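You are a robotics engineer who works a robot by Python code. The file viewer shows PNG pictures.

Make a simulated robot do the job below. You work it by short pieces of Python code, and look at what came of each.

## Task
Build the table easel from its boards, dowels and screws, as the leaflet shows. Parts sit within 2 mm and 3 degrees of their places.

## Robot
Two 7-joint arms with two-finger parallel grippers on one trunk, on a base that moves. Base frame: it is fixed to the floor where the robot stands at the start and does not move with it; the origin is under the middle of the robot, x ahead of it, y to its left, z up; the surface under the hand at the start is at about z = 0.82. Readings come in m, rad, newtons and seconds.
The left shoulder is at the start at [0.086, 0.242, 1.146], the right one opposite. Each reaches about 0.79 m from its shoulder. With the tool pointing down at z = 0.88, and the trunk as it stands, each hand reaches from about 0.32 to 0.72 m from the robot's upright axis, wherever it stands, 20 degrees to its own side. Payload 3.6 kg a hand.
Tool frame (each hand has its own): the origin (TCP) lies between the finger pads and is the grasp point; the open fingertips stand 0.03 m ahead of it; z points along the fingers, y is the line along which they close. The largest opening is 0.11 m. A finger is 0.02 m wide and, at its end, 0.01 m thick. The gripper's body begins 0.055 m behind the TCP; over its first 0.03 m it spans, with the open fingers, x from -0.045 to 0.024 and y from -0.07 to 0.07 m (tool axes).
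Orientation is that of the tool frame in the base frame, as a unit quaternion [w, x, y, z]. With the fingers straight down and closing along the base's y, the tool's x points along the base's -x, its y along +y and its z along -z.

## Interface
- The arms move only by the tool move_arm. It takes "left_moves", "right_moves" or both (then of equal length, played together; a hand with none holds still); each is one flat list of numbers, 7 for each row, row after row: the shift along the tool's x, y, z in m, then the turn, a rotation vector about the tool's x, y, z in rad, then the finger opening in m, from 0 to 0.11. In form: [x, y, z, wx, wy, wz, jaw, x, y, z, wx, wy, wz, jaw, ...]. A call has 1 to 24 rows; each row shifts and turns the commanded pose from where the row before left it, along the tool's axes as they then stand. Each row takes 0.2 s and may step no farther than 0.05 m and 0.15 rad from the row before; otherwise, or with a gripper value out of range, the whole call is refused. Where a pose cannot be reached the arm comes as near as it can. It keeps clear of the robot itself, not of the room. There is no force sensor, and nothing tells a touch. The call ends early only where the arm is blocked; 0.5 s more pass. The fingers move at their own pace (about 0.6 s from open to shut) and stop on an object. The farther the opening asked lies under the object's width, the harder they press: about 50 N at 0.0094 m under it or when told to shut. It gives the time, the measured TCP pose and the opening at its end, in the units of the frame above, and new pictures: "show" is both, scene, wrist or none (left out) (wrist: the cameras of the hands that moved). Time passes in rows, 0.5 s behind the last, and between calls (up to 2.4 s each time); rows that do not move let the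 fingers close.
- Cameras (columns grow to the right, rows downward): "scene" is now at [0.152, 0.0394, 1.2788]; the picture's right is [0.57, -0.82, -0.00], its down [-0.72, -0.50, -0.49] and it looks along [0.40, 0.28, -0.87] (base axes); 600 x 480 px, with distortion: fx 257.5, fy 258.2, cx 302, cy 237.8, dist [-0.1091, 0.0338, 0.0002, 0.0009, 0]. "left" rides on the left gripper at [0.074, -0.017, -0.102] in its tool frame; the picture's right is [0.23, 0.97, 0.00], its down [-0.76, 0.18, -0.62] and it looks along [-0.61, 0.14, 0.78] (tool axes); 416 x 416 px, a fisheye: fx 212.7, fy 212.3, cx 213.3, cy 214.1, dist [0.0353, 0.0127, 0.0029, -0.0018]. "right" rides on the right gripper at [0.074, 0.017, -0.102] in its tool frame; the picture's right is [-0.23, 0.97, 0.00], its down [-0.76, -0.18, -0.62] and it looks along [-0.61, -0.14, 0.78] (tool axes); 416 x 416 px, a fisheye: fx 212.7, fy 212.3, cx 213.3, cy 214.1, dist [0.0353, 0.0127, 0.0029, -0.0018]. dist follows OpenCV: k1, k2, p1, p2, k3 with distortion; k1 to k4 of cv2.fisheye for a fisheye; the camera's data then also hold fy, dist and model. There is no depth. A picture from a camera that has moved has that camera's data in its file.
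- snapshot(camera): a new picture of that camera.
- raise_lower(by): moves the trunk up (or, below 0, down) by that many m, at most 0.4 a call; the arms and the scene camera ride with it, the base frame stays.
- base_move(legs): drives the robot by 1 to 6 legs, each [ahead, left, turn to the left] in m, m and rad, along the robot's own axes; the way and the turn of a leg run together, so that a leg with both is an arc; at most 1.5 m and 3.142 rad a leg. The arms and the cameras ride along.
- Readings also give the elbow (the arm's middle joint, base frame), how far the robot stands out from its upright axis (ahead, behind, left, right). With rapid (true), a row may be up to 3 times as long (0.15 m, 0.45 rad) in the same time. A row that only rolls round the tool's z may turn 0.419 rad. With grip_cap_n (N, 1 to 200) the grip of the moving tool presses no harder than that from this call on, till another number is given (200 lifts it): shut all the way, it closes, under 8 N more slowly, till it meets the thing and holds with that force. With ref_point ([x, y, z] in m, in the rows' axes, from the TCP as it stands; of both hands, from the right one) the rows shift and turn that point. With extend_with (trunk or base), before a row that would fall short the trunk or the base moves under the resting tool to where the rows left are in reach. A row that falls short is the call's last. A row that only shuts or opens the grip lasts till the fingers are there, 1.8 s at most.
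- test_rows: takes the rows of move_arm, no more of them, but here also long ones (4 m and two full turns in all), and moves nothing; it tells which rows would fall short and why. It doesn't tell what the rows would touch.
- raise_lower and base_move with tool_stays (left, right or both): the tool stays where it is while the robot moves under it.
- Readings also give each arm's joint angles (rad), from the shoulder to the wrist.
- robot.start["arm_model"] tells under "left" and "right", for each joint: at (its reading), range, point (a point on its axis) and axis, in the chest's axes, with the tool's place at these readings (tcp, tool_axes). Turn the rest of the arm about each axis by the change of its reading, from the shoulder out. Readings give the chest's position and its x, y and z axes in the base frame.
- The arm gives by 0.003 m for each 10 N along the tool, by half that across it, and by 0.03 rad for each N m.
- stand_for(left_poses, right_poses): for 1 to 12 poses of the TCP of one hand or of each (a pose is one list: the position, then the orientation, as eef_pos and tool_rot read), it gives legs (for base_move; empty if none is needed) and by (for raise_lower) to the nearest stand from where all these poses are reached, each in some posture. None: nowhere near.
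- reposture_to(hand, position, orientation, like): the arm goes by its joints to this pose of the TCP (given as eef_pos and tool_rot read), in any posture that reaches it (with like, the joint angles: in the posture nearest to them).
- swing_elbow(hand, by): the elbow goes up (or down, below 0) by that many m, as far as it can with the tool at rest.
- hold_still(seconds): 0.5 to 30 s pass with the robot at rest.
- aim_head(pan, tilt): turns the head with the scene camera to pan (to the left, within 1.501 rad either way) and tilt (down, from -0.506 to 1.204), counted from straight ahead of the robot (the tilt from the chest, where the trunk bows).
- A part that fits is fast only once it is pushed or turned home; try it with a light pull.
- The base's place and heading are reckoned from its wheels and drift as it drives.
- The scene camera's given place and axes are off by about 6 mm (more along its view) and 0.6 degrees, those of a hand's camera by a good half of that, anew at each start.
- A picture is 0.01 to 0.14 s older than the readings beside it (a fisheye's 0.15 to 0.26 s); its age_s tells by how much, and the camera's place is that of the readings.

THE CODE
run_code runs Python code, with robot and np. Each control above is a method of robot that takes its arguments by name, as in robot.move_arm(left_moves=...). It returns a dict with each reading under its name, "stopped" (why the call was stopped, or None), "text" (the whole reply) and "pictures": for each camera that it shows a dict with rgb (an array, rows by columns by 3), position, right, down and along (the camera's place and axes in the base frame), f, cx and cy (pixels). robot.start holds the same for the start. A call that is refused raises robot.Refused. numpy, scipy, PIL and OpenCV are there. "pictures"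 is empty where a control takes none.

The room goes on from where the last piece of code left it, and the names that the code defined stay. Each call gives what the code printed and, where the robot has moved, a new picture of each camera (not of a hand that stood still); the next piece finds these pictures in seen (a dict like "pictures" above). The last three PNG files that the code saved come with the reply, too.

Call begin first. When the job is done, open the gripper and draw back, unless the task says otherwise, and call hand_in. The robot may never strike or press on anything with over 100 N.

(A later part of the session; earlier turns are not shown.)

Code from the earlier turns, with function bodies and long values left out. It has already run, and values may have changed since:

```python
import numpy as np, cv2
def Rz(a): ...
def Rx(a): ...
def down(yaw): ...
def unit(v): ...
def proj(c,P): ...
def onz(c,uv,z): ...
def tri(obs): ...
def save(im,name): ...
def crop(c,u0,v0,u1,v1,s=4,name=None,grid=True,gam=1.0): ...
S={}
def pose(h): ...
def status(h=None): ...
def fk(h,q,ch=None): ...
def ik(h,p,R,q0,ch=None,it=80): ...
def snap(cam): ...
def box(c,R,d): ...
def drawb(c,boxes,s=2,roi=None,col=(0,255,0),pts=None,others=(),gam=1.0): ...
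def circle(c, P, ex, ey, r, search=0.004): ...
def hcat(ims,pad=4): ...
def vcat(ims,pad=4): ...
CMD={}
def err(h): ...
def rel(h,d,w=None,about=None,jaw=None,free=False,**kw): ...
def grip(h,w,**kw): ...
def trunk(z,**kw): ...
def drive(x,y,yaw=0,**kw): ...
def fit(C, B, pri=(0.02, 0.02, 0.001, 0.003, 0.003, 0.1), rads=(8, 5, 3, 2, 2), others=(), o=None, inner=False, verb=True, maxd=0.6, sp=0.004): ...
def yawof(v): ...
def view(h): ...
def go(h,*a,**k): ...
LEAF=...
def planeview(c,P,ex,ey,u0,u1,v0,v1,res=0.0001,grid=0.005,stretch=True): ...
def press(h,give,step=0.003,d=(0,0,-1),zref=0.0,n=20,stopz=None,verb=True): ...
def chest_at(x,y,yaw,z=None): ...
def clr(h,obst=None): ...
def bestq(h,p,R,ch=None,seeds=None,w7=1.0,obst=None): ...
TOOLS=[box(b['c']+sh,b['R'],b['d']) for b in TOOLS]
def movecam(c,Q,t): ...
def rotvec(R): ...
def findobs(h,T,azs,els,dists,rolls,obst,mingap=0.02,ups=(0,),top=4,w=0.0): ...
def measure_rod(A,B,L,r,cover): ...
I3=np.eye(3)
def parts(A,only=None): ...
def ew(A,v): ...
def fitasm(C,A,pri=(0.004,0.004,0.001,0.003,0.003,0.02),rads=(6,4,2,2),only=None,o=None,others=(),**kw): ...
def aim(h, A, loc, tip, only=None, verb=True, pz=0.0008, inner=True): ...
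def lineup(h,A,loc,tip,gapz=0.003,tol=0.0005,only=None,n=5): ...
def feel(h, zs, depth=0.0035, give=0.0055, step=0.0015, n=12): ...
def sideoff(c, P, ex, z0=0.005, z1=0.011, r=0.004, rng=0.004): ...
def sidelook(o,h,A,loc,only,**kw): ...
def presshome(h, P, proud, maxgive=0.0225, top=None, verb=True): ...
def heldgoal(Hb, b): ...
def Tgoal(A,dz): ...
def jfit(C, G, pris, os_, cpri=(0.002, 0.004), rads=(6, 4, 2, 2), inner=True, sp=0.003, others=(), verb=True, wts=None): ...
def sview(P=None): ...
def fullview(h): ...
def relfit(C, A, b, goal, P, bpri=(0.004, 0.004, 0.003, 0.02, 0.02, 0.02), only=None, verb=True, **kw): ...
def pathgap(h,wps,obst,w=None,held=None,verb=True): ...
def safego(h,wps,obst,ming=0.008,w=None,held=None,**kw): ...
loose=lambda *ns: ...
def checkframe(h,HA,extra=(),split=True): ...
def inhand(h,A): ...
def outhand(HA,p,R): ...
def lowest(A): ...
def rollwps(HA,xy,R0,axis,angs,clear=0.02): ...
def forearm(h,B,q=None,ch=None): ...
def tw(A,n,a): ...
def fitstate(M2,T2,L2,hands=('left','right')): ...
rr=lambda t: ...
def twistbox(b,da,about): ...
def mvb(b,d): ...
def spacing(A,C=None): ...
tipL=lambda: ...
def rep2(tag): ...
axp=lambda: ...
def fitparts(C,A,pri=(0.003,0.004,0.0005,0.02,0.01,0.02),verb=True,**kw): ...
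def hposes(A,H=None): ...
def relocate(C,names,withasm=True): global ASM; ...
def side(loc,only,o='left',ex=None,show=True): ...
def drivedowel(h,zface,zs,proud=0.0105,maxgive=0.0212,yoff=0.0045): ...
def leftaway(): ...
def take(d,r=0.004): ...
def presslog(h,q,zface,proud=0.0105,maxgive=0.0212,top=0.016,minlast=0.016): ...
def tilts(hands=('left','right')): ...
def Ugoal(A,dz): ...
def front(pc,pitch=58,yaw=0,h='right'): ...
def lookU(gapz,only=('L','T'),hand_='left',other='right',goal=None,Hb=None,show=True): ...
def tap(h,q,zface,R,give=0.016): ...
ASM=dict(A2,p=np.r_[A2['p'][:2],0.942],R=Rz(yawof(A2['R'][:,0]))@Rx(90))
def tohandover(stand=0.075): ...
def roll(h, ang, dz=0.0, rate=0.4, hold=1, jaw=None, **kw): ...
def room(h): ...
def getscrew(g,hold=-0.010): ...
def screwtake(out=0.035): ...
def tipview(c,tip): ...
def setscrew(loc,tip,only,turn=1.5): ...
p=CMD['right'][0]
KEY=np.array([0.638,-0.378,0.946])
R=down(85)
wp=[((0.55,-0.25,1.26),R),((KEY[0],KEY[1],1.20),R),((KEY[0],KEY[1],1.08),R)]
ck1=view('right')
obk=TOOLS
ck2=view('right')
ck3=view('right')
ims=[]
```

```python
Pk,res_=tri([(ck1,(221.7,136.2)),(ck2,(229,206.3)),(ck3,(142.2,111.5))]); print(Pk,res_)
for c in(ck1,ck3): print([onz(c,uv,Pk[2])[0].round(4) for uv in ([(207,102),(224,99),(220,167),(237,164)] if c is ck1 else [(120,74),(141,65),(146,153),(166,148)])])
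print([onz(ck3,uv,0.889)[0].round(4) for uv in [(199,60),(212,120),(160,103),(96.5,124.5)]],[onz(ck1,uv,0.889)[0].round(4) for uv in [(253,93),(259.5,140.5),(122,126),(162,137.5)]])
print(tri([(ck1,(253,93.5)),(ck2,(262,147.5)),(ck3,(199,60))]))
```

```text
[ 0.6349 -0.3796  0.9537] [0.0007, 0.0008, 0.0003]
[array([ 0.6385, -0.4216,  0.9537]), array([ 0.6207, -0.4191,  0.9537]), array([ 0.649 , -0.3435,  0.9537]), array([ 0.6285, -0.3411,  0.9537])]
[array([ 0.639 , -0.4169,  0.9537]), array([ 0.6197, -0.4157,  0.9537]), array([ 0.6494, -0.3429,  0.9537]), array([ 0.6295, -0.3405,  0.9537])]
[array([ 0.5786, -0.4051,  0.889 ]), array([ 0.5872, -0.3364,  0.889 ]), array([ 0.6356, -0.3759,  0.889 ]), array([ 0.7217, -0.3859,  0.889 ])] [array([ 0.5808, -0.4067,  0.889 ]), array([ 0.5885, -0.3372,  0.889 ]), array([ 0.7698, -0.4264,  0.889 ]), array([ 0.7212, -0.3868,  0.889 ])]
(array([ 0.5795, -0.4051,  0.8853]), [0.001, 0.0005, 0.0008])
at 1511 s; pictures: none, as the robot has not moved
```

```python
R=down(82.9); KG=np.array([0.6350,-0.3793,0.950])
safego('right',[(KG+[-0.01,0.01,0.085],R,0.042),(KG+[0,0,0.05],R)],obk[:2],w=0.042,step=0.025,hold=3)
def mark(c,P):
    P2,sc,im=circle(c,P,(1,0,0),(0,1,0),0.0033,0.004); return P2,(P2-c['tp'])@c['tR'],sc,im
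c=view('right'); P2,mt,sc,im=mark(c,Pk); print(P2,mt*1e3,sc)
dl=c['tR']@np.array([mt[0]-0.00085,mt[1],0]); p=CMD['right'][0]+dl; p[2]=KG[2]
safego('right',[(p,R)],obk[:2],step=0.015,hold=2,free=False,ming=0.004); clr('right')
c=view('right'); P2,mt,sc,im2=mark(c,Pk); print(P2,mt*1e3,sc); save(hcat([im,im2]),'a.png')
```

```text
path: parts 0.042 other hand 0.706 table 0.150 arm 0.129 ik 0.0001 [ 1.43  1.41 -2.44  1.25  2.2  -0.72 -0.78]
[ 0.6346 -0.379   0.9537] [ 1.4038  0.1976 46.0939] 0.4968565106391907
  path: parts 0.020 other hand 0.771 table 0.100 arm 0.097 ik 0.0000 [ 1.12  1.29 -2.27  1.09  2.38 -0.62 -0.95]
  right arm clear 0.113 [ 1.03  1.3  -2.14  1.08  2.33 -0.65 -0.92] [ 0.469 -0.416  1.377]
[ 0.6331 -0.378   0.9537] [ 0.2671  0.3653 -3.7452] 0.5283266305923462
at 1514 s; pictures: scene, right, a.png
```

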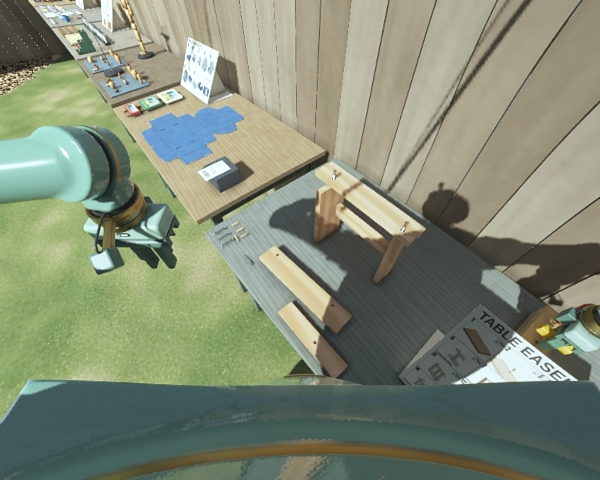

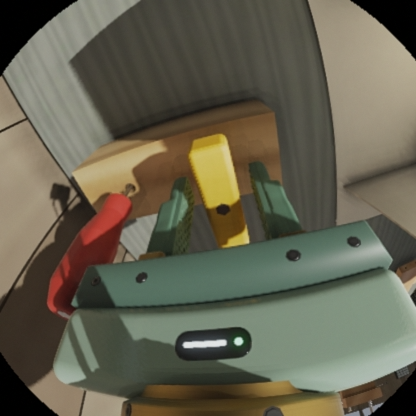

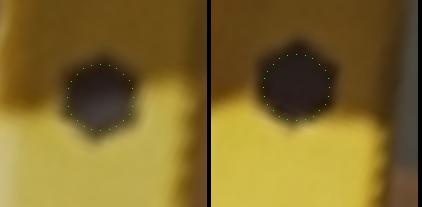

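```python
print(grip('right',0.0),err('right'))
ckg=view('right'); KPOSE=(ckg['tp'].copy(),ckg['tR'].copy())
BLK=box((0.6785,-0.3825,0.8535),Rz(-7.1),(0.192,0.069,0.067))
BLK=fit([ck1,ck2,ck3],BLK,pri=(0.004,0.004,0.002,0.002,0.002,0.02),inner=True,others=TOOLS[1:]); print(BLK['c'],yawof(BLK['R'][:,0]))
rel('right',(0,0,0.02),step=0.008,hold=1); print(err('right'))
rel('right',(0,0,0.085),step=0.015,hold=2,free=True); print(err('right'),S['right_width'])
ck4=view('right'); save(drawb(ck4,[BLK],2),'a.png')
```

```text
0.0213 (array([-0.0003,  0.0021, -0.0002]), array([ 0.0034,  0.0021, -0.0002]))
  fit n 463/487 med 0.30 in 0.78 e [ 0.7  0.7  0.5 -0.2 -0.3 16.5] sd [0.1 0.1 0.3 1.7 1.8 1.6]
[ 0.6792 -0.3818  0.854 ] -6.155747276007823
(array([ 0.0001, -0.0008,  0.0018]), array([0.0023, 0.0038, 0.0013]))
(array([-0.0006,  0.0001,  0.0001]), array([ 0.0014,  0.0023, -0.0001])) 0.0213
at 1518 s; pictures: scene, right, a.png
```

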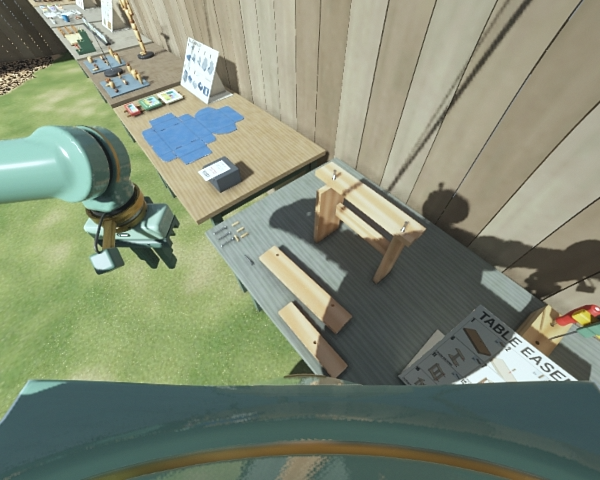

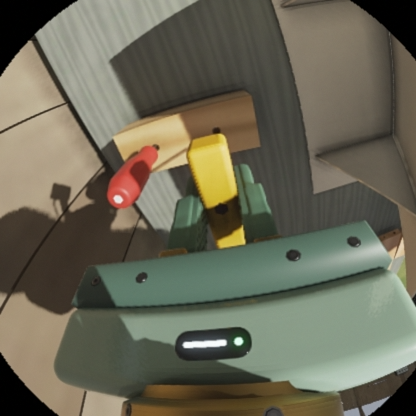

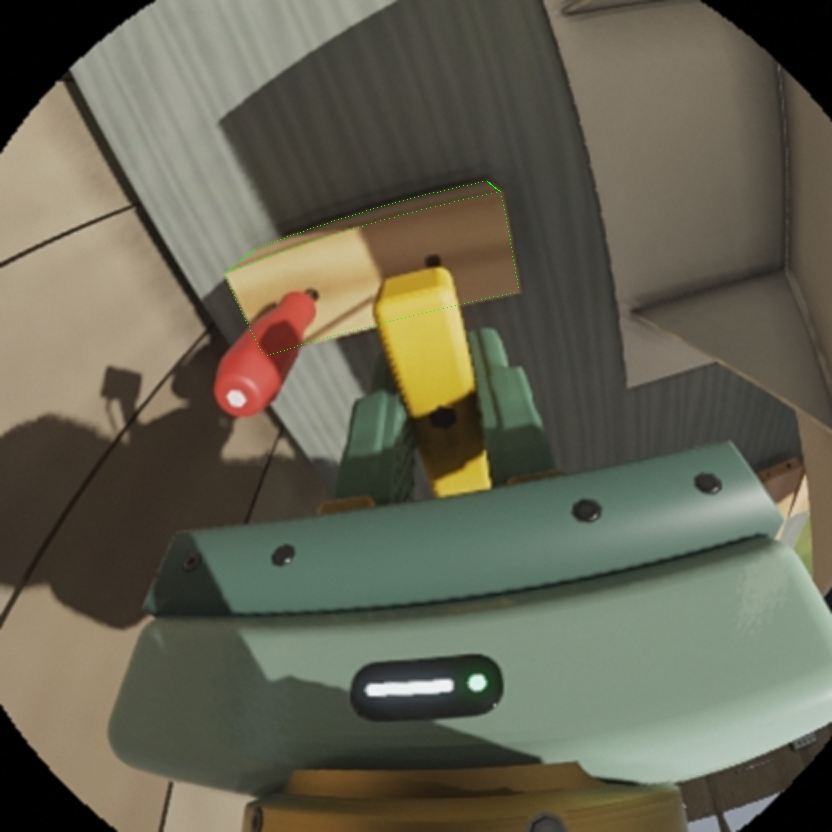

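```python
B4=fit(ck4,BLK,pri=(0.003,0.003,0.0005,0.002,0.002,0.01),inner=True,others=TOOLS[1:2])
ztop=B4['c'][2]+B4['d'][2]/2; Ph=onz(ck4,(216.5,130.5),ztop)[0]; Ph,sc,im=circle(ck4,Ph,(1,0,0),(0,1,0),0.0042,0.002); KHOLE=(Ph-B4['c'])@B4['R']; print(Ph,KHOLE,sc); save(im,'b.png')
p=CMD['right'][0]
go('right',[((p[0],p[1],1.20),None),((0.60,-0.33,1.30),None),((0.48,-0.10,1.31),down(80))],step=0.03); clr('right')
drive(0.0,0.22,10); trunk(1.55); status()
```

```text
fit n 180/194 med 0.16 in 0.86 e [-1.1  0.2  0.3  0.7 -0.1  3.1] sd [0.2 0.1 0.4 1.8 2.  2.1]
[ 0.635  -0.3766  0.8879] [-0.0433  0.0005  0.0335] 0.5140990614891052
  right arm clear 0.293 [ 1.39  1.26 -1.18  2.12  2.42 -2.23  1.12] [ 0.491 -0.385  1.435]
left p [0.2709 0.5224 1.3203] x [-0.985 -0.175  0.005] z [-0.006  0.002 -1.   ] w 0.0225 q [ 1.51  1.1  -1.66  2.3   2.02 -1.8   1.77] elb [0.0993 0.7541 1.5367]
right p [ 0.4083 -0.0516  1.4078] x [-0.763 -0.646 -0.004] z [ 0.006 -0.001 -1.   ] w 0.0213 q [ 1.46  1.26 -1.27  2.1   2.39 -2.18  1.08] elb [ 0.2311 -0.2748  1.5487]
t 1529.1 base [0.0036 0.2185 0.1691] chest [0.0027 0.2233 1.5511] stopped None
at 1529 s; pictures: scene, right, left, b.png
```

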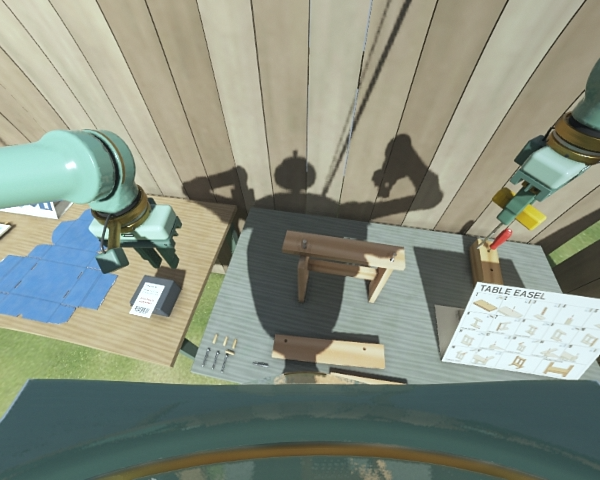

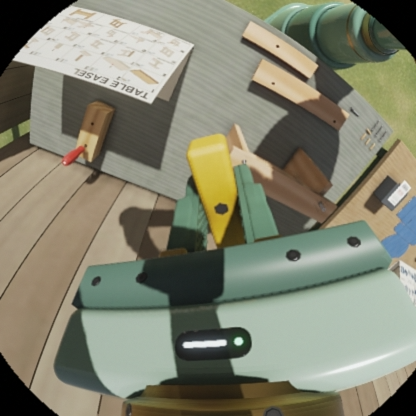

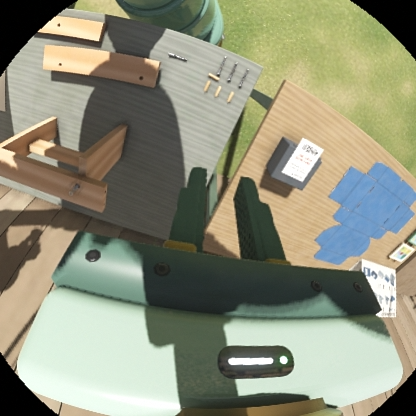

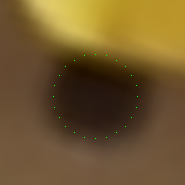

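```python
trunk(1.48)
cr=fullview('right'); A2=fitasm([cr],ASM,pri=(0.006,0.006,0.0005,0.002,0.002,0.02),inner=True,rads=(8,5,3,2)); print(A2['p'],yawof(A2['R'][:,0]))
ASM=dict(A2,p=np.r_[A2['p'][:2],0.942],R=Rz(yawof(A2['R'][:,0]))@Rx(90))
loc=(-0.028,0.140,0); P=ew(ASM,loc); HEAD=P+[0,0,0.029]
safego('right',[((0.46,0.2,1.31),down(60)),((P[0],P[1],1.27),down(90))],parts(ASM),step=0.03,hold=2)
scr=[box(ew(ASM,(-0.028,0.155,z)),I3,(0.012,0.012,0.032)) for z in(0,0.2448)]
o=findobs('left',HEAD+[0,0,0.01],(-88,-70,-50),(10,20),(0.14,0.17),(-90,90,60,120),parts(ASM)+scr+[box(HEAD+[0,0,0.06],I3,(0.02,0.02,0.12))],ups=(0,10),top=8,mingap=0.02)
```

```text
fit n 96/123 med 0.13 in 0.88 e [-0.2  2.8  0.1 -0.1  0.1 19.9] sd [0.6 1.4 0.5 2.  2.  5.5]
[0.515  0.3057 0.9421] 0.9504269956095703
  path: parts 0.158 other hand 0.159 table 0.420 arm 0.193 ik 0.0000 [ 1.35  0.07 -1.25  1.2   2.01 -2.2   0.44]
(0.28, -70, 10, 0.14, 90, 0, np.float64(0.052), array([ 0.5,  0.6, -1. ,  1.6, -1.2,  0.7, -0.2]))
(0.28, -70, 20, 0.14, 90, 0, np.float64(0.051), array([ 1. ,  0.7, -1.6,  1.7, -0.6,  0.3, -0.2]))
(0.28, -50, 20, 0.14, 90, 0, np.float64(0.05), array([ 1.2,  0.6, -2. ,  1.8, -0.7, -0.5,  0.6]))
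(np.float64(0.23), -88, 10, 0.14, 90, 10, np.float64(0.03), array([ 0.7,  0.5, -1.1,  1.3, -1. ,  1. , -0.4]))
(np.float64(0.23), -70, 10, 0.14, 60, 0, np.float64(0.029), array([ 0.9,  0.7, -1.5,  1.6, -0.3,  0.5, -0. ]))
(np.float64(0.22), -70, 10, 0.14, 90, 10, np.float64(0.027), array([ 1.1,  0.6, -1.9,  1.6, -2. , -0.5,  1.7]))
(np.float64(0.22), -70, 20, 0.14, 90, 10, np.float64(0.027), array([ 0.9,  0.7, -1.6,  1.7, -0.9,  0.1,  0.1]))
(np.float64(0.22), -70, 20, 0.14, 60, 0, np.float64(0.028), array([ 1.3,  0.6, -2. ,  1.7,  0.3,  0.3, -0.3]))
at 1535 s; pictures: scene, right, left
```

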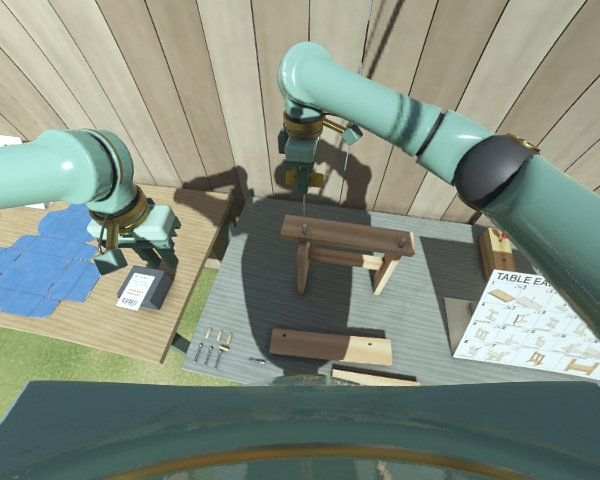

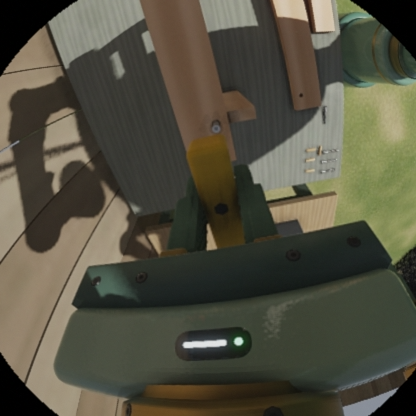

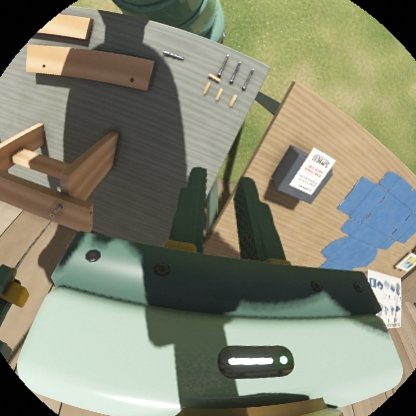

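```python
def holdpose(A,tilt=15,ztip=-0.022):
    R=Rz(yawof(A['R'][:,0]))@Rx(-90+tilt)@down(90); tipP=ew(A,(-0.0109,0.131,ztip)); return tipP-R[:,2]*0.03,R
ph,Rh=holdpose(ASM)
for st in((0.01,0.235,0,1.42),(0.015,0.23,0,1.40),(0.015,0.23,-4,1.42)):
    ch=chest_at(*st); print(st)
    for h,p,R in(('left',ph,Rh),('right',np.r_[P[:2],1.22],down(90)),('right',np.r_[P[:2],1.18],down(90)),('right',ew(ASM,(-0.028,0.28,0.2448)),down(90))):
        q,e=ik(h,p,R,[0.6,0.4,-0.6,1.1,2.3,-1.4,1.7] if h=='left' else S['right_joint angles'],ch); print('  ',h,q.round(2),round(e,4))
```

```text
(0.01, 0.235, 0, 1.42)
   left [ 0.65  0.41 -0.64  1.    2.46 -1.52  1.92] 0.0
   right [ 1.37 -0.12 -1.25  1.04  1.99 -2.19  0.3 ] 0.0002
   right [ 1.29 -0.13 -1.25  1.02  1.87 -2.12  0.23] 0.0003
   right [ 1.28  0.57 -1.15  1.58  2.15 -2.29  0.19] 0.0001
(0.015, 0.23, 0, 1.4)
   left [ 0.63  0.46 -0.64  1.11  2.46 -1.5   1.98] 0.0
   right [ 1.42 -0.13 -1.25  1.05  2.05 -2.22  0.35] 0.0
   right [ 1.33 -0.13 -1.26  1.05  1.93 -2.15  0.29] 0.0003
   right [ 1.33  0.57 -1.17  1.6   2.22 -2.33  0.25] 0.0001
(0.015, 0.23, -4, 1.42)
   left [ 0.54  0.52 -0.59  1.14  2.47 -1.46  1.93] 0.0
   right [ 1.38 -0.24 -1.24  0.93  1.95 -2.17  0.23] 0.0
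   right [ 1.3  -0.25 -1.25  0.91  1.83 -2.1   0.16] 0.0
   right [ 1.29  0.46 -1.17  1.52  2.13 -2.3   0.17] 0.0
at 1535 s; pictures: none, as the robot has not moved
```

```python
rel('right',(0,0,0.08),free=True); trunk(1.42); drive(0.01,0.245,1)
safego('right',[((P[0],P[1],1.275),down(90))],parts(ASM),step=0.03,hold=2)
cr=fullview('right'); A2=fitasm([cr],ASM,pri=(0.006,0.006,0.0005,0.002,0.002,0.02),inner=True,rads=(8,5,3,2)); print(A2['p'],yawof(A2['R'][:,0]))
ASM=dict(A2,p=np.r_[A2['p'][:2],0.942],R=Rz(yawof(A2['R'][:,0]))@Rx(90))
ph,Rh=holdpose(ASM)
safego('left',[((0.42,0.50,1.18),Rx(-40)@down(50),0.10),(ph-Rh[:,2]*0.07,Rh)],parts(ASM),w=0.10,step=0.03,hold=2)
cl=fullview('left'); A2=fitasm([cl],ASM,pri=(0.004,0.004,0.002,0.003,0.003,0.01),inner=True,rads=(8,5,3,2),o=ph); ph,Rh=holdpose(A2); print(A2['p'])
safego('left',[(ph,Rh)],parts(ASM),step=0.02,hold=3,ming=0.004)
cl=fullview('left'); save(drawb(cl,parts(A2),2),'a.png')
```

```text
path: parts 0.163 other hand 0.114 table 0.425 arm 0.149 ik 0.0000 [ 1.61 -0.04 -1.46  1.1   2.25 -2.08  0.29]
  fit n 193/211 med 0.12 in 0.98 e [  0.6  -3.3   0.4  -0.2  -0.3 -19.5] sd [0.2 0.3 0.4 1.7 1.6 1.7]
[0.518  0.3021 0.9424] -0.16828676108897556
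  path: parts 0.034 other hand 0.117 table 0.250 arm 0.137 ik 0.0003 [ 0.83  0.57 -1.    0.92  2.83 -1.53  1.79]
  fit n 266/304 med 0.10 in 0.96 e [ 0.4  0.2 -0.   1.5 -0.6  1.1] sd [0.1 0.3 0.3 1.4 1.7 1. ]
[0.5185 0.3025 0.9419]
  path: parts 0.015 other hand 0.108 table 0.231 arm 0.130 ik 0.0003 [ 0.83  0.46 -1.06  0.92  2.76 -1.36  1.73]
at 1546 s; pictures: scene, right, left, a.png
```

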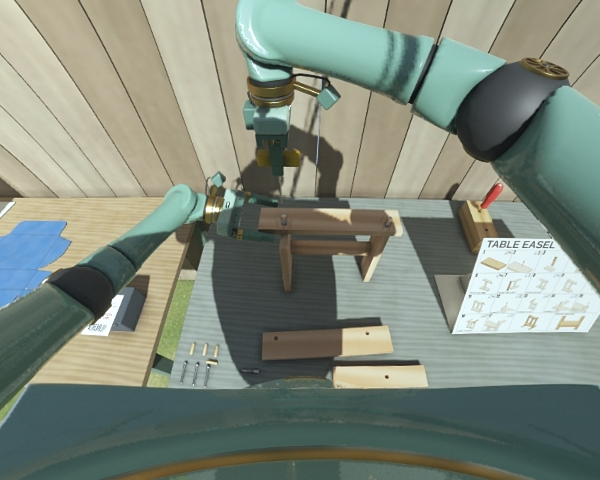

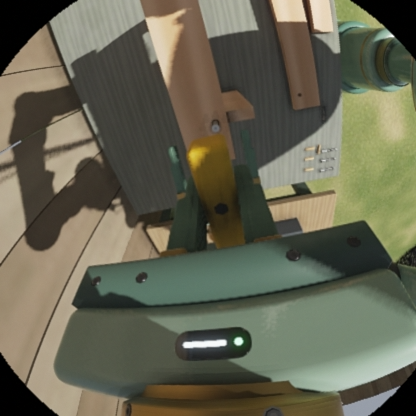

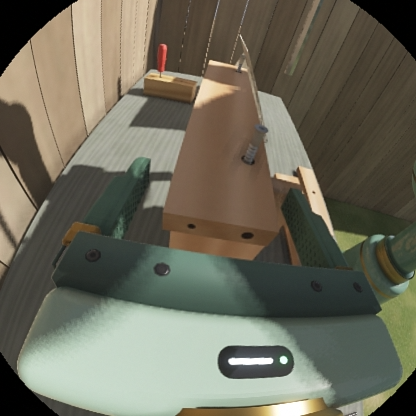

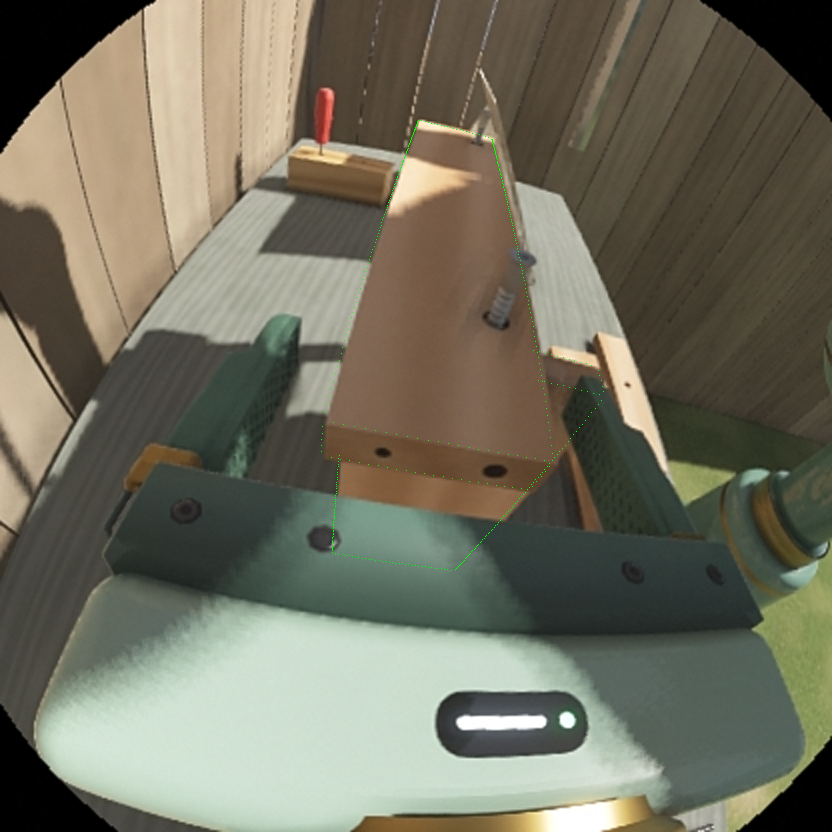

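```python
def keyview(c,P,v0=-0.005,v1=0.06,half=0.015,res=0.00012):
    v=P-c['position']; ex=unit(np.cross(v,[0,0,1])); return planeview(c,P,ex,(0,0,1),-half,half,v0,v1,res),ex
cl=fullview('left'); Al=fitasm([cl],ASM,pri=(0.004,0.004,0.002,0.003,0.003,0.01),inner=True,rads=(6,4,2,2),o=P,only=['UL'])
Pl=ew(Al,loc); im,ex=keyview(cl,Pl,-0.005,0.14,0.025,0.0002); save(im,'a.png'); print(Pl,pose('right')[0],ex)
```

```text
fit n 195/204 med 0.13 in 0.95 e [-0.7  1.6  0.8 -0.1  0.2  1.3] sd [0.1 0.2 0.2 1.4 2.9 0.9]
[0.4893 0.3038 1.0828] [0.4874 0.3052 1.2762] [-0.9547  0.2974  0.    ]
at 1546 s; pictures: a.png
```

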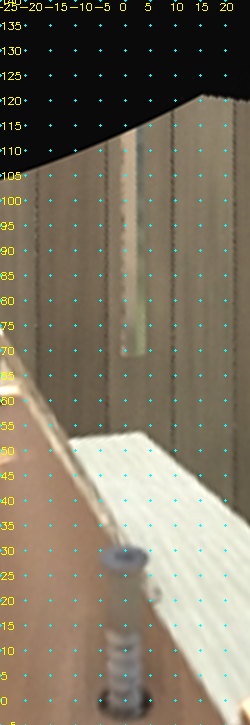

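```python
KZ=0.124
def shaftu(c,P,z0,z1,w=0.0022,rng=0.005):
    v=P-c['position']; ex=unit(np.cross(v,[0,0,1])); res=0.0001
    im=planeview(c,P,ex,(0,0,1),-0.012,0.012,z0,z1,res,0,False).astype(np.float32); pr=im.mean(0)
    g=np.linalg.norm(pr[8:]-pr[:-8],axis=1); g=np.sqrt(cv2.GaussianBlur(g[None],(0,0),2)[0]); u=-0.012+(np.arange(len(g))+4)*res
    xs=np.arange(-rng,rng,0.00005); sc=np.interp(xs-w,u,g)+np.interp(xs+w,u,g); return xs[sc.argmax()],ex
def toolin(h,loc,only):
    # the tool's pose as its camera sees it against the modelled assembly
    c=fullview(h); c['G']=c['G']+[box(c['tp']+c['tR']@[0,0,0.007],c['tR'],(0.08,0.024,0.024))]
    A2=fitasm([c],ASM,pri=(0.003,0.003,0.0008,0.003,0.003,0.008),only=only,o=ew(ASM,loc),inner=True,sp=0.002,verb=False,rads=(5,3,2,2))
    Q=ASM['R']@A2['R'].T; t=ASM['p']-Q@A2['p']; return movecam(c,Q,t)
CAL=[];ims=[]
for yaw in(90,180,270,0):
    if yaw==0: go('right',[((P[0],P[1],1.25),down(180)),((P[0],P[1],1.25),down(90))],hold=0)
    go('right',[((P[0],P[1],1.246),down(yaw))],hold=3)
    cr=toolin('right',loc,['UL','L']); cl=toolin('left',loc,['UL']); Pl=ew(ASM,loc)
    u,ex=shaftu(cl,Pl,0.042,0.05); CAL.append((cr,cl,u,ex)); im,_=keyview(cl,Pl,0.015,0.06,0.012,0.0001); x=int((u+0.012)/0.0001); cv2.line(im,(x,100),(x,180),(255,0,0),1); ims.append(im)
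    print(yaw,'u %.2f'%(u*1e3),'axis by own camera',((cr['tp']+cr['tR']@[0,0,KZ]-Pl)*1e3).round(1),room('right'))
save(hcat(ims),'a.png')
```

```text
90 u 2.00 axis by own camera [-2.3  1.3 39.5] [3.142, -3.665]
180 u 4.00 axis by own camera [-3.   2.7 38.6] [4.712, -2.094]
270 u 2.30 axis by own camera [-1.1  2.4 39.2] [6.283, -0.524]
0 u 1.70 axis by own camera [-1.6  2.  40. ] [1.571, -5.236]
at 1564 s; pictures: scene, right, a.png
```

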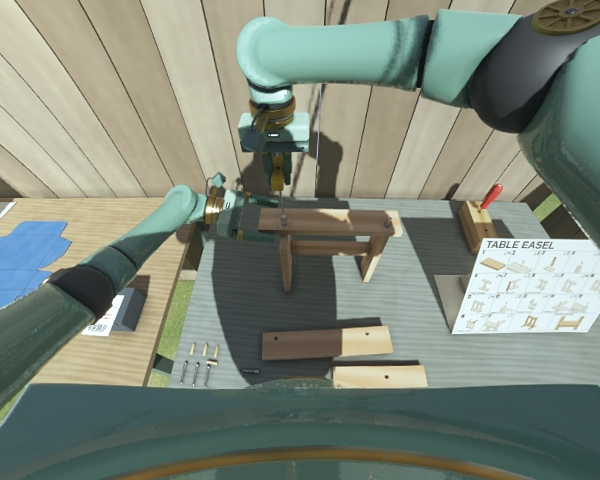

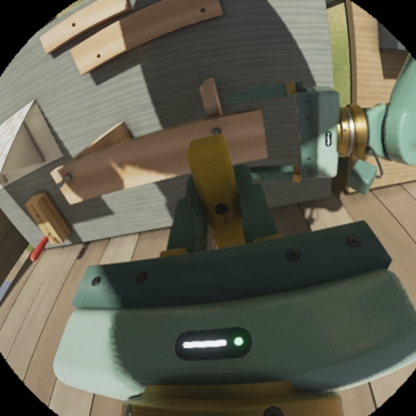

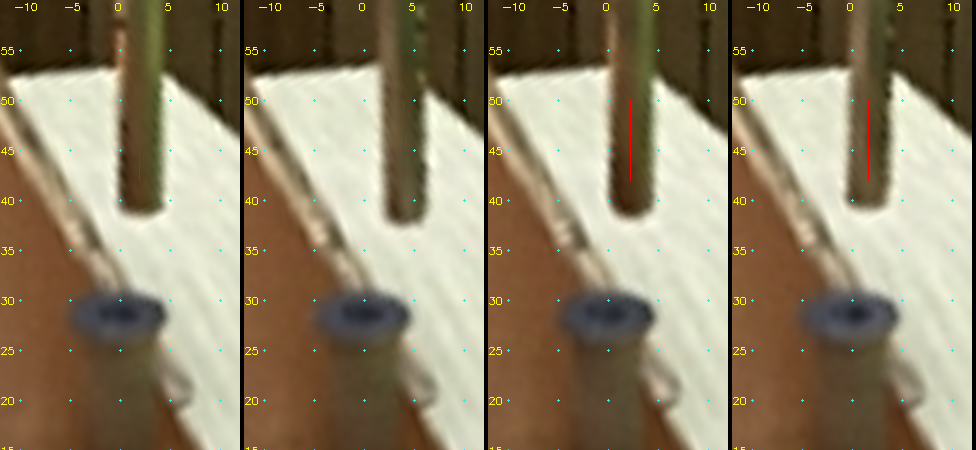

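```python
KT=np.array([-0.00019,-0.00065,0.1243])
hs=[];ims=[]
for cr,_,_,_ in CAL:
    P2,sc,im=circle(cr,ew(ASM,loc)+[0,0,0.0287],(1,0,0),(0,1,0),0.002,0.002); hs.append(P2-ew(ASM,loc)); ims.append(im); print((hs[-1]*1e3).round(1),round(sc,2))
save(hcat(ims),'b.png')
HEAD=ew(ASM,loc)+[0.0002,0,0.0287]
def keyerr(HEAD,loc,only):
    c=toolin('right',loc,only); return HEAD-(c['tp']+c['tR']@KT)
def keyline(HEAD,loc,only,gapz,tol=0.00035,n=6):
    for i in range(n):
        d=keyerr(HEAD,loc,only); print('  head from tip',(d*1e3).round(2))
        if np.hypot(d[0],d[1])<tol and (gapz is None or abs(d[2]+gapz)<0.0012): return d
        rel('right',(d[0]*0.85,d[1]*0.85,0 if gapz is None or abs(d[2]+gapz)<0.0007 else d[2]+gapz),step=0.01,hold=2)
    return d
go('right',[((P[0],P[1],1.25),down(90)),((P[0],P[1],1.25),down(180)),((P[0],P[1],1.245),down(265))],hold=2)
d=keyline(HEAD,loc,['UL','L'],0.002)
cl=toolin('left',loc,['UL']); im,_=keyview(cl,ew(ASM,loc),0.015,0.06,0.012,0.0001); save(im,'a.png')
```

```text
[ 2.   0.2 28.7] 0.04
[-2.   1.5 28.7] 0.01
[-0.5  2.  28.7] 0.01
[-0.6  1.1 28.7] 0.02
  head from tip [ 3.67 -0.92 -9.79]
  head from tip [-0.04  0.9  -1.78]
  head from tip [-0.18  0.41 -1.96]
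  head from tip [ 0.3  -0.9  -2.69]
  head from tip [-0.44 -0.05 -1.51]
  head from tip [-0.04 -0.18 -1.61]
at 1576 s; pictures: scene, right, b.png, a.png
```

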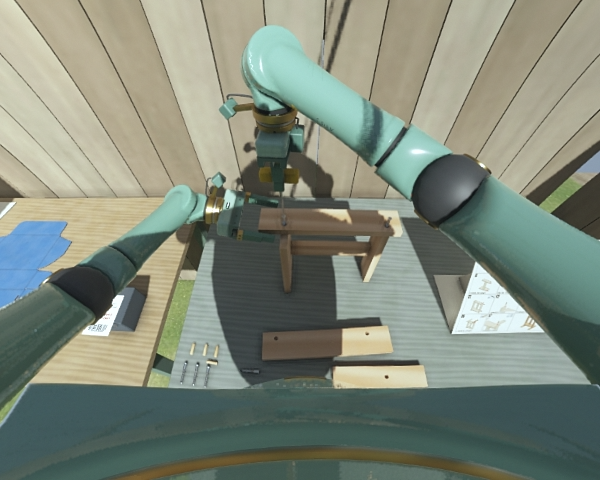

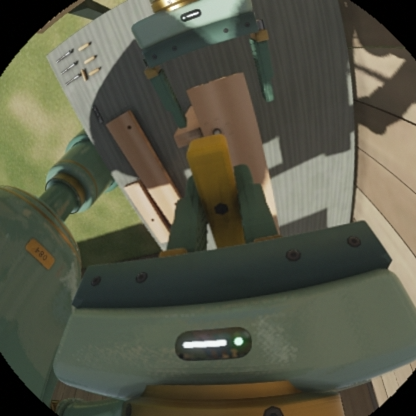

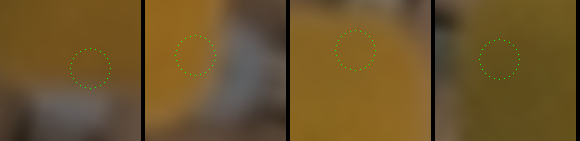

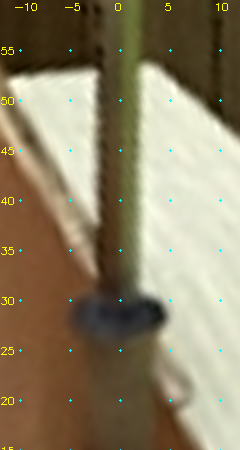

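```python
def krep(tag,only=('UL','L')):
    d=keyerr(HEAD,loc,list(only)); e,w=err('right'); print(tag,'head from tip',(d*1e3).round(1),'give',(e*1e3).round(1),'twist %.0f'%(w[2]*1e3)); return d
rel('right',(0,0,-0.002),hold=1); krep('touch'); rel('right',(0,0,-0.002),hold=1); d=krep('press')
for i in range(4):
    roll('right',0.3,rate=0.1); d=krep('roll %d'%i)
cl=toolin('left',loc,['UL']); im,_=keyview(cl,ew(ASM,loc),0.015,0.06,0.012,0.0001); save(im,'a.png')
```

```text
touch head from tip [ 0.2 -0.2  0. ] give [0.2 0.1 0.5] twist -5
press head from tip [-0.2 -0.3  1.1] give [ 0.6 -0.6  1.8] twist -5
roll 0 head from tip [ 0.5 -0.7  2.1] give [ 0.3  0.4 -0.4] twist 1
roll 1 head from tip [ 0.4 -0.2  3.2] give [ 0.2 -1.3 -0.1] twist 1
roll 2 head from tip [ 0.2 -0.5  2.2] give [-0.2 -0.9 -0.1] twist 1
roll 3 head from tip [ 0.5 -0.5  2.8] give [-0.1 -0.8 -0.2] twist -2
at 1582 s; pictures: scene, right, a.png
```

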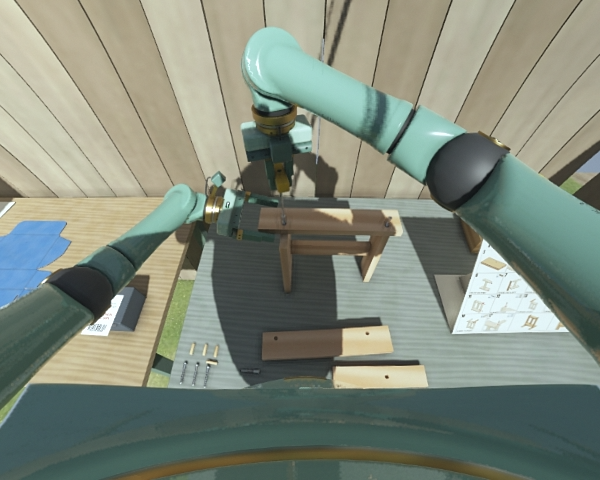

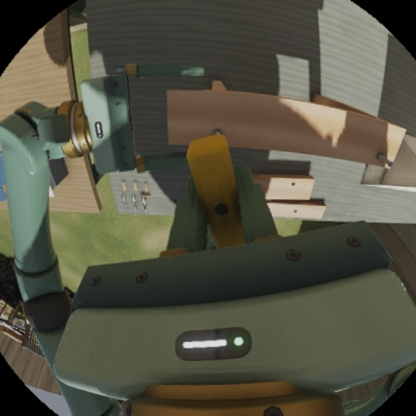

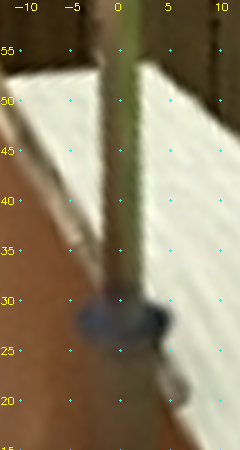

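```python
press('right',0.0045,step=0.0015); krep('seated'); print(room('right'))
for i in range(3):
    roll('right',1.5,rate=0.25); krep('turn %d'%i)
print(room('right'),S['right_joint angles'])
cl=toolin('left',loc,['UL']); im,_=keyview(cl,ew(ASM,loc),0.0,0.045,0.012,0.0001); save(im,'a.png')
```

```text
(z,give) 1232.9/1.2 1230.6/0.4 1231.9/3.2 1231.9/4.7 lat [ 0.7 -0.5]
seated head from tip [ 0.4 -0.6  4.4] give [ 0.7 -0.5  4.7] twist 2
[5.061, -1.745]
turn 0 head from tip [-0.3 -0.5  5. ] give [-1.  -1.7  4.1] twist 3
turn 1 head from tip [-0.1  0.1  4.5] give [-0.4 -0.7  3.1] twist 4
turn 2 head from tip [ 0.2 -0.1  5.8] give [-1.2  0.7  2.3] twist 11
[0.524, -6.109] [1.796, -0.066, -1.929, 1.122, 2.4, -1.592, 2.663]
at 1589 s; pictures: scene, right, a.png
```

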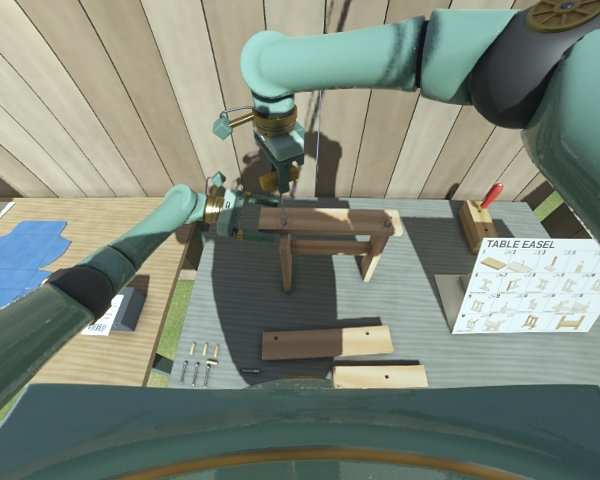

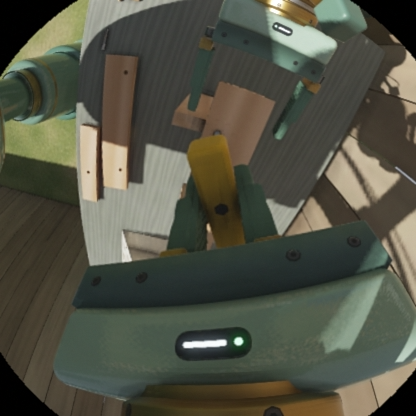

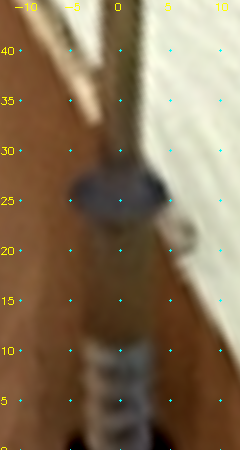

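```python
src='''
SOCK=0.0037; PITCH=0.0033
def keyz(loc,only):
    c=toolin('right',loc,only); return c['tp']+c['tR']@KT
def keyin(head,loc,only,tries=4):
    # head: middle of the head's face. True once the key is down in the socket
    for k in range(tries):
        for i in range(6):
            d=head-keyz(loc,only)
            if np.hypot(d[0],d[1])<0.00045 and abs(d[2]+0.0015)<0.0013: break
            rel('right',(d[0]*0.8,d[1]*0.8,0 if abs(d[2]+0.0015)<0.0007 else d[2]+0.0015),step=0.01,hold=2)
        rel('right',(0,0,d[2]-0.0028),hold=1)
        d=head-keyz(loc,only); used=0
        while d[2]<0.0019 and used<1.1:
            if np.hypot(d[0],d[1])>0.0005: rel('right',(d[0]*0.7,d[1]*0.7,0),hold=0)
            roll('right',0.3,rate=0.1); used+=0.3; d=head-keyz(loc,only)
            if d[2]<0.0019 and err('right')[0][2]<0.0012: rel('right',(0,0,-0.0012),hold=1); d=head-keyz(loc,only)
        if d[2]>=0.0019:
            press('right',0.005,step=0.002,verb=False); return True,i,used,k
        print('   not in',(d*1e3).round(1)); rel('right',(0,0,0.005),hold=0); roll('right',-used)
    return False,i,used,k
def keyout():
    rel('right',(0,0,max(0,err('right')[0][2])+SOCK+0.0035),step=0.006,hold=1)
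def stroke(head,loc,only,zface,tmax=0.03,rate=0.3,piece=1.8):
    # drives till the wrist's room is used; gives the new head and the greatest twist
    tw=0; turned=0
    while room('right')[0]>0.75:
        a=min(piece,room('right')[0]-0.55); roll('right',a,rate=rate); turned+=a; e,w=err('right'); tw=w[2]
        if tw>tmax: break
        if e[2]<0.003: press('right',0.005,step=0.002,verb=False)
    t=keyz(loc,only); h2=np.array([head[0],head[1],t[2]+SOCK])
    print('  turned %.1f head %.1f (by pitch %.1f) twist %.0f give'%(turned,(h2[2]-zface)*1e3,(head[2]-turned*PITCH/6.283-zface)*1e3,tw*1e3),(e*1e3).round(1),'off',((t-head)[:2]*1e3).round(1))
    return h2,tw
def rewind():
    roll('right',-0.06,rate=0.1,hold=0); keyout(); n=int((-room('right')[1]-0.25)/(np.pi/3)); roll('right',-n*np.pi/3,rate=0.4)
'''
open('helpers25.py','w').write(src); exec(src)
print(grip('left',0.0),err('left')); only=['UL','L']; ZF=ew(ASM,loc)[2]
head=np.array([HEAD[0],HEAD[1],ZF+0.0256])
for s in range(2):
    rewind(); r=keyin(head,loc,only); print(r)
    if not r[0]: break
    head,tw_=stroke(head,loc,only,ZF)
cl=toolin('left',loc,['UL']); im,_=keyview(cl,ew(ASM,loc),0.0,0.045,0.012,0.0001); save(im,'a.png')
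```

```text
0.0679 (array([-0.0001, -0.    , -0.0016]), array([-0.0006, -0.0022, -0.0015]))
(True, 4, 0, 0)
  turned 5.3 head 23.9 (by pitch 22.8) twist 13 give [-1.6  0.9  3.9] off [-0.3  0. ]
(True, 2, 0, 0)
  turned 5.3 head 21.6 (by pitch 21.1) twist 14 give [-1.4 -1.   3.5] off [-0.1 -0.2]
at 1620 s; pictures: scene, right, left, a.png
```

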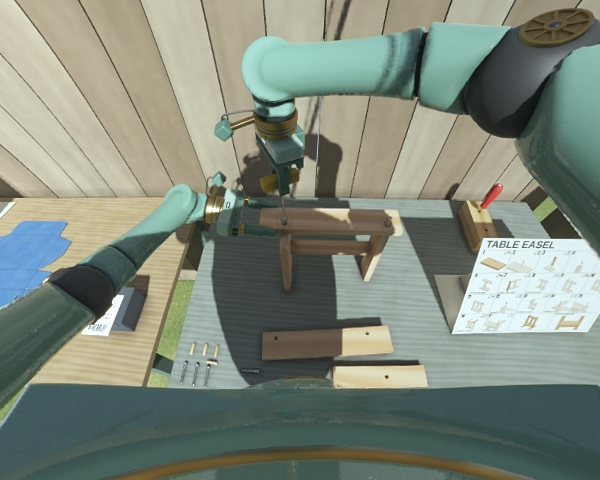

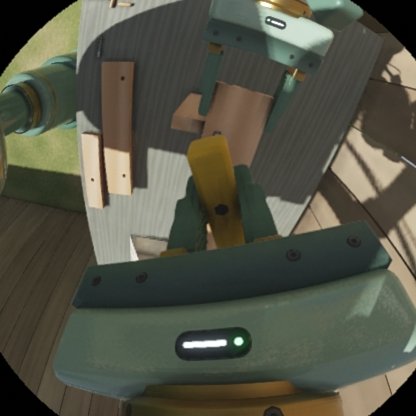

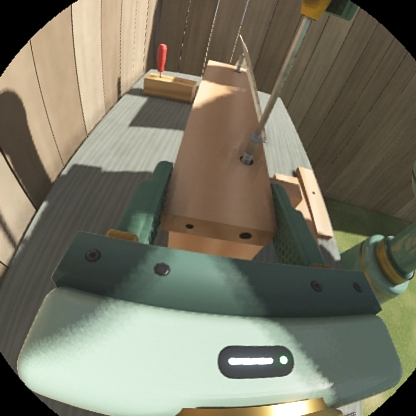

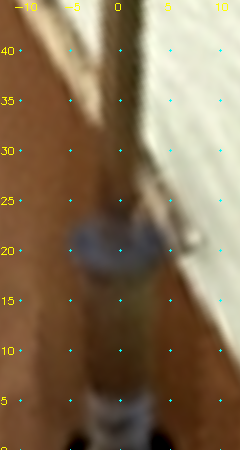

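```python
SOCK=0.003; PITCH=0.003; head[2]=ZF+0.0205
import time; t0=time.time()
def driveto(head,loc,only,ZF,until=0.004,nmax=12):
    for s in range(nmax):
        if head[2]-ZF<until: break
        rewind(); r=keyin(head,loc,only); print(r,end='')
        if not r[0]: break
        h2,tw_=stroke(head,loc,only,ZF,tmax=0.04); head=np.r_[head[:2],0.5*h2[2]+0.5*(head[2]-0.0025)]
        if tw_>0.04 or abs(h2[2]-head[2])>0.0015: print('check'); break
    return head
head=driveto(head,loc,only,ZF); print(time.time()-t0)
cl=toolin('left',loc,['UL']); im,_=keyview(cl,ew(ASM,loc),-0.01,0.03,0.012,0.0001); save(im,'a.png')
```

```text
(True, 5, 0, 0)  turned 5.3 head 17.6 (by pitch 18.0) twist 20 give [-1.  -0.8  2.2] off [ 0.  -0.3]
(True, 2, 0.3, 0)  turned 5.0 head 15.3 (by pitch 15.4) twist 19 give [-1.  -0.4  2.7] off [-0.1 -0.4]
(True, 5, 0.8999999999999999, 0)  turned 4.4 head 14.1 (by pitch 13.2) twist 22 give [-1.3 -0.5  3.7] off [2.3 0.5]
(True, 1, 0, 0)  turned 5.3 head 11.7 (by pitch 10.9) twist 26 give [-0.8 -0.7  4. ] off [-0.  -0.5]
(True, 2, 0, 0)  turned 5.3 head 7.6 (by pitch 8.8) twist 25 give [-0.8 -0.2  3.2] off [ 0.2 -0.2]
   not in [-0.4  0.8 -0.9]
   not in [ 0.1  1.1 -0.6]
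   not in [ 0.9  0.2 -0.1]
   not in [ 0.1 -0.3  0.9]
(False, 5, 1.2, 3)589.8022048473358
at 1751 s; pictures: scene, right, a.png
```

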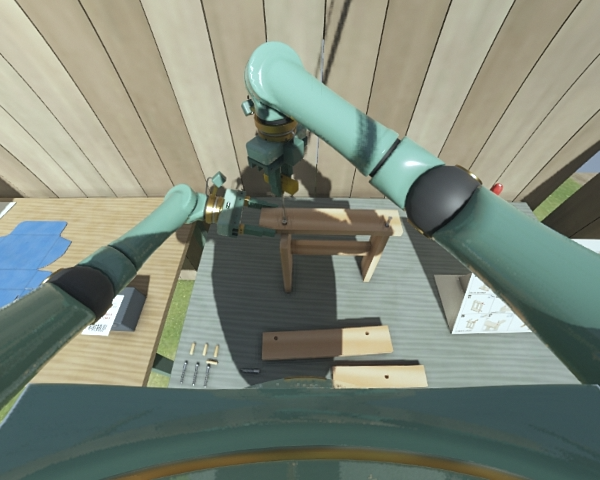

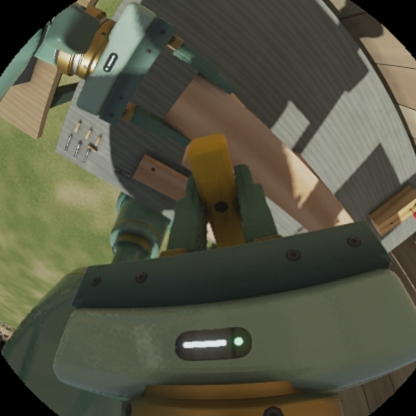

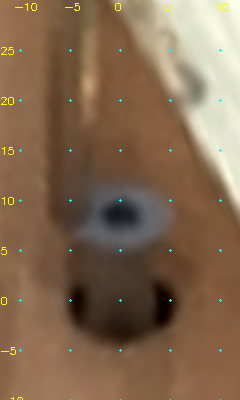

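```python
status('right'); print(yawof(-CMD['right'][1][:,0]),room('right'))
def keycal(yaws,h=0.04,loc=loc,only=('UL','L')):
    Pl=ew(ASM,loc); A=[];b=[];ims=[]; cl=toolin('left',loc,[only[0]])
    for yaw in yaws:
        go('right',[((Pl[0],Pl[1],Pl[2]+h+KT[2]),down(yaw))],hold=2,test=False)
        cr=toolin('right',loc,list(only)); c=snap('left'); cl=dict(cl,rgb=c['rgb']); cl.pop('f32',None)
        u,ex=shaftu(cl,Pl,h+0.002,h+0.010,rng=0.009); im,_=keyview(cl,Pl,h-0.012,h+0.02,0.014,0.0001); x=int((u+0.014)/0.0001); im=np.ascontiguousarray(im); cv2.line(im,(x,100),(x,180),(255,0,0),1); ims.append(im)
        ax=cr['tp']+cr['tR']@[0,0,KT[2]]-Pl; A.append(ex@cr['tR'][:,:2]); b.append(u-ex@ax); print(yaw,u*1e3,(ax*1e3).round(1))
    save(hcat(ims),'a.png'); return np.linalg.lstsq(np.array(A),np.array(b),rcond=None)[0]
rel('right',(0,0,0.02),hold=0)
t=keycal((250,165)); print(t*1e3)
```

```text
right p [0.4937 0.3015 1.2173] x [ 0.584  0.812 -0.   ] z [ 0.006 -0.005 -1.   ] w 0.0213 q [ 1.22 -0.14 -0.98  1.09  1.86 -2.46 -2.12] elb [0.3303 0.081  1.327 ]
t 1751.3 base [0.0075 0.2469 0.0181] chest [0.0148 0.2485 1.4236] stopped None
-126.11017820199216 [5.76, -1.047]
250 0.3999999999999438 [-0.6 -2.2 39. ]
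165 0.5999999999999426 [-0.7 -1.8 39.6]
[-0.409  -0.4779]
at 1757 s; pictures: scene, right, a.png
```

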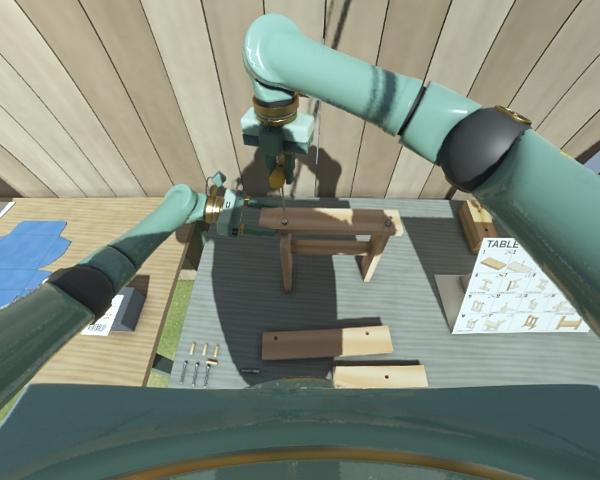

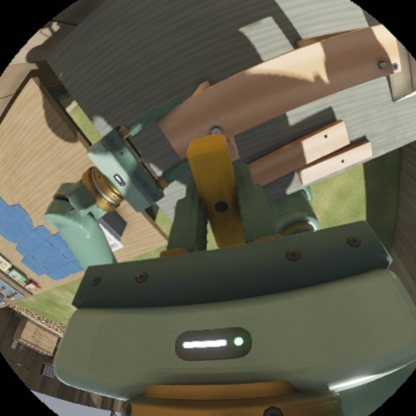

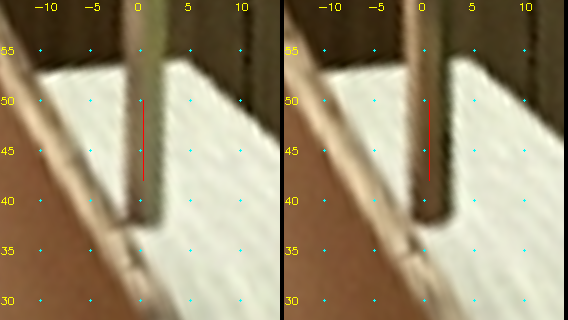

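```python
KT=np.array([-0.0003,-0.00055,0.1256]); head[2]=ZF+0.0086
Pl=ew(ASM,loc); cl0=toolin('left',loc,['UL']); ims=[]; ims2=[]
for yaw in(200,234,270,294):
    go('right',[((Pl[0],Pl[1],head[2]+0.004+KT[2]),down(yaw))],hold=3,test=False)
    t0=time.time(); cr=toolin('right',loc,only); t1=time.time(); c=snap('left'); cl=dict(cl0,rgb=c['rgb']); cl.pop('f32',None)
    t=cr['tp']+cr['tR']@KT-Pl; pm,Rm=pose('right'); u,ex=shaftu(cl,Pl,0.016,0.024,rng=0.006)
    print(yaw,'own',(t*1e3).round(1),'reading',((pm+Rm@KT-Pl)*1e3).round(1),'own along ex %.1f left sees %.1f'%(t@ex*1e3,u*1e3),'%.1fs'%(t1-t0),room('right'))
    ims.append(keyview(cl,Pl,0,0.03,0.01,0.0001)[0]); ims2.append(drawb(cr,parts(ASM,only),1.5,(60,20,380,260)))
save(hcat(ims),'a.png'); save(vcat([hcat(ims2[:2]),hcat(ims2[2:])]),'b.png')
```

```text
200 own [-2.7  0.3 10.2] reading [-1.1  0.9 10.9] own along ex 2.7 left sees 4.8 1.3s [5.236, -1.571]
234 own [-1.1 -0.  13.3] reading [-1.6  0.5 12.6] own along ex 1.0 left sees 5.9 1.6s [5.76, -1.047]
270 own [ 0.2 -1.3 12.4] reading [-1.3 -0.5 12.3] own along ex -0.6 left sees 5.7 1.2s [6.283, -0.349]
294 own [ 1.2 -1.9 11.7] reading [ 1.9  0.2 12.4] own along ex -1.8 left sees 5.6 1.1s [6.283, 0.0]
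at 1763 s; pictures: scene, right, a.png, b.png
```

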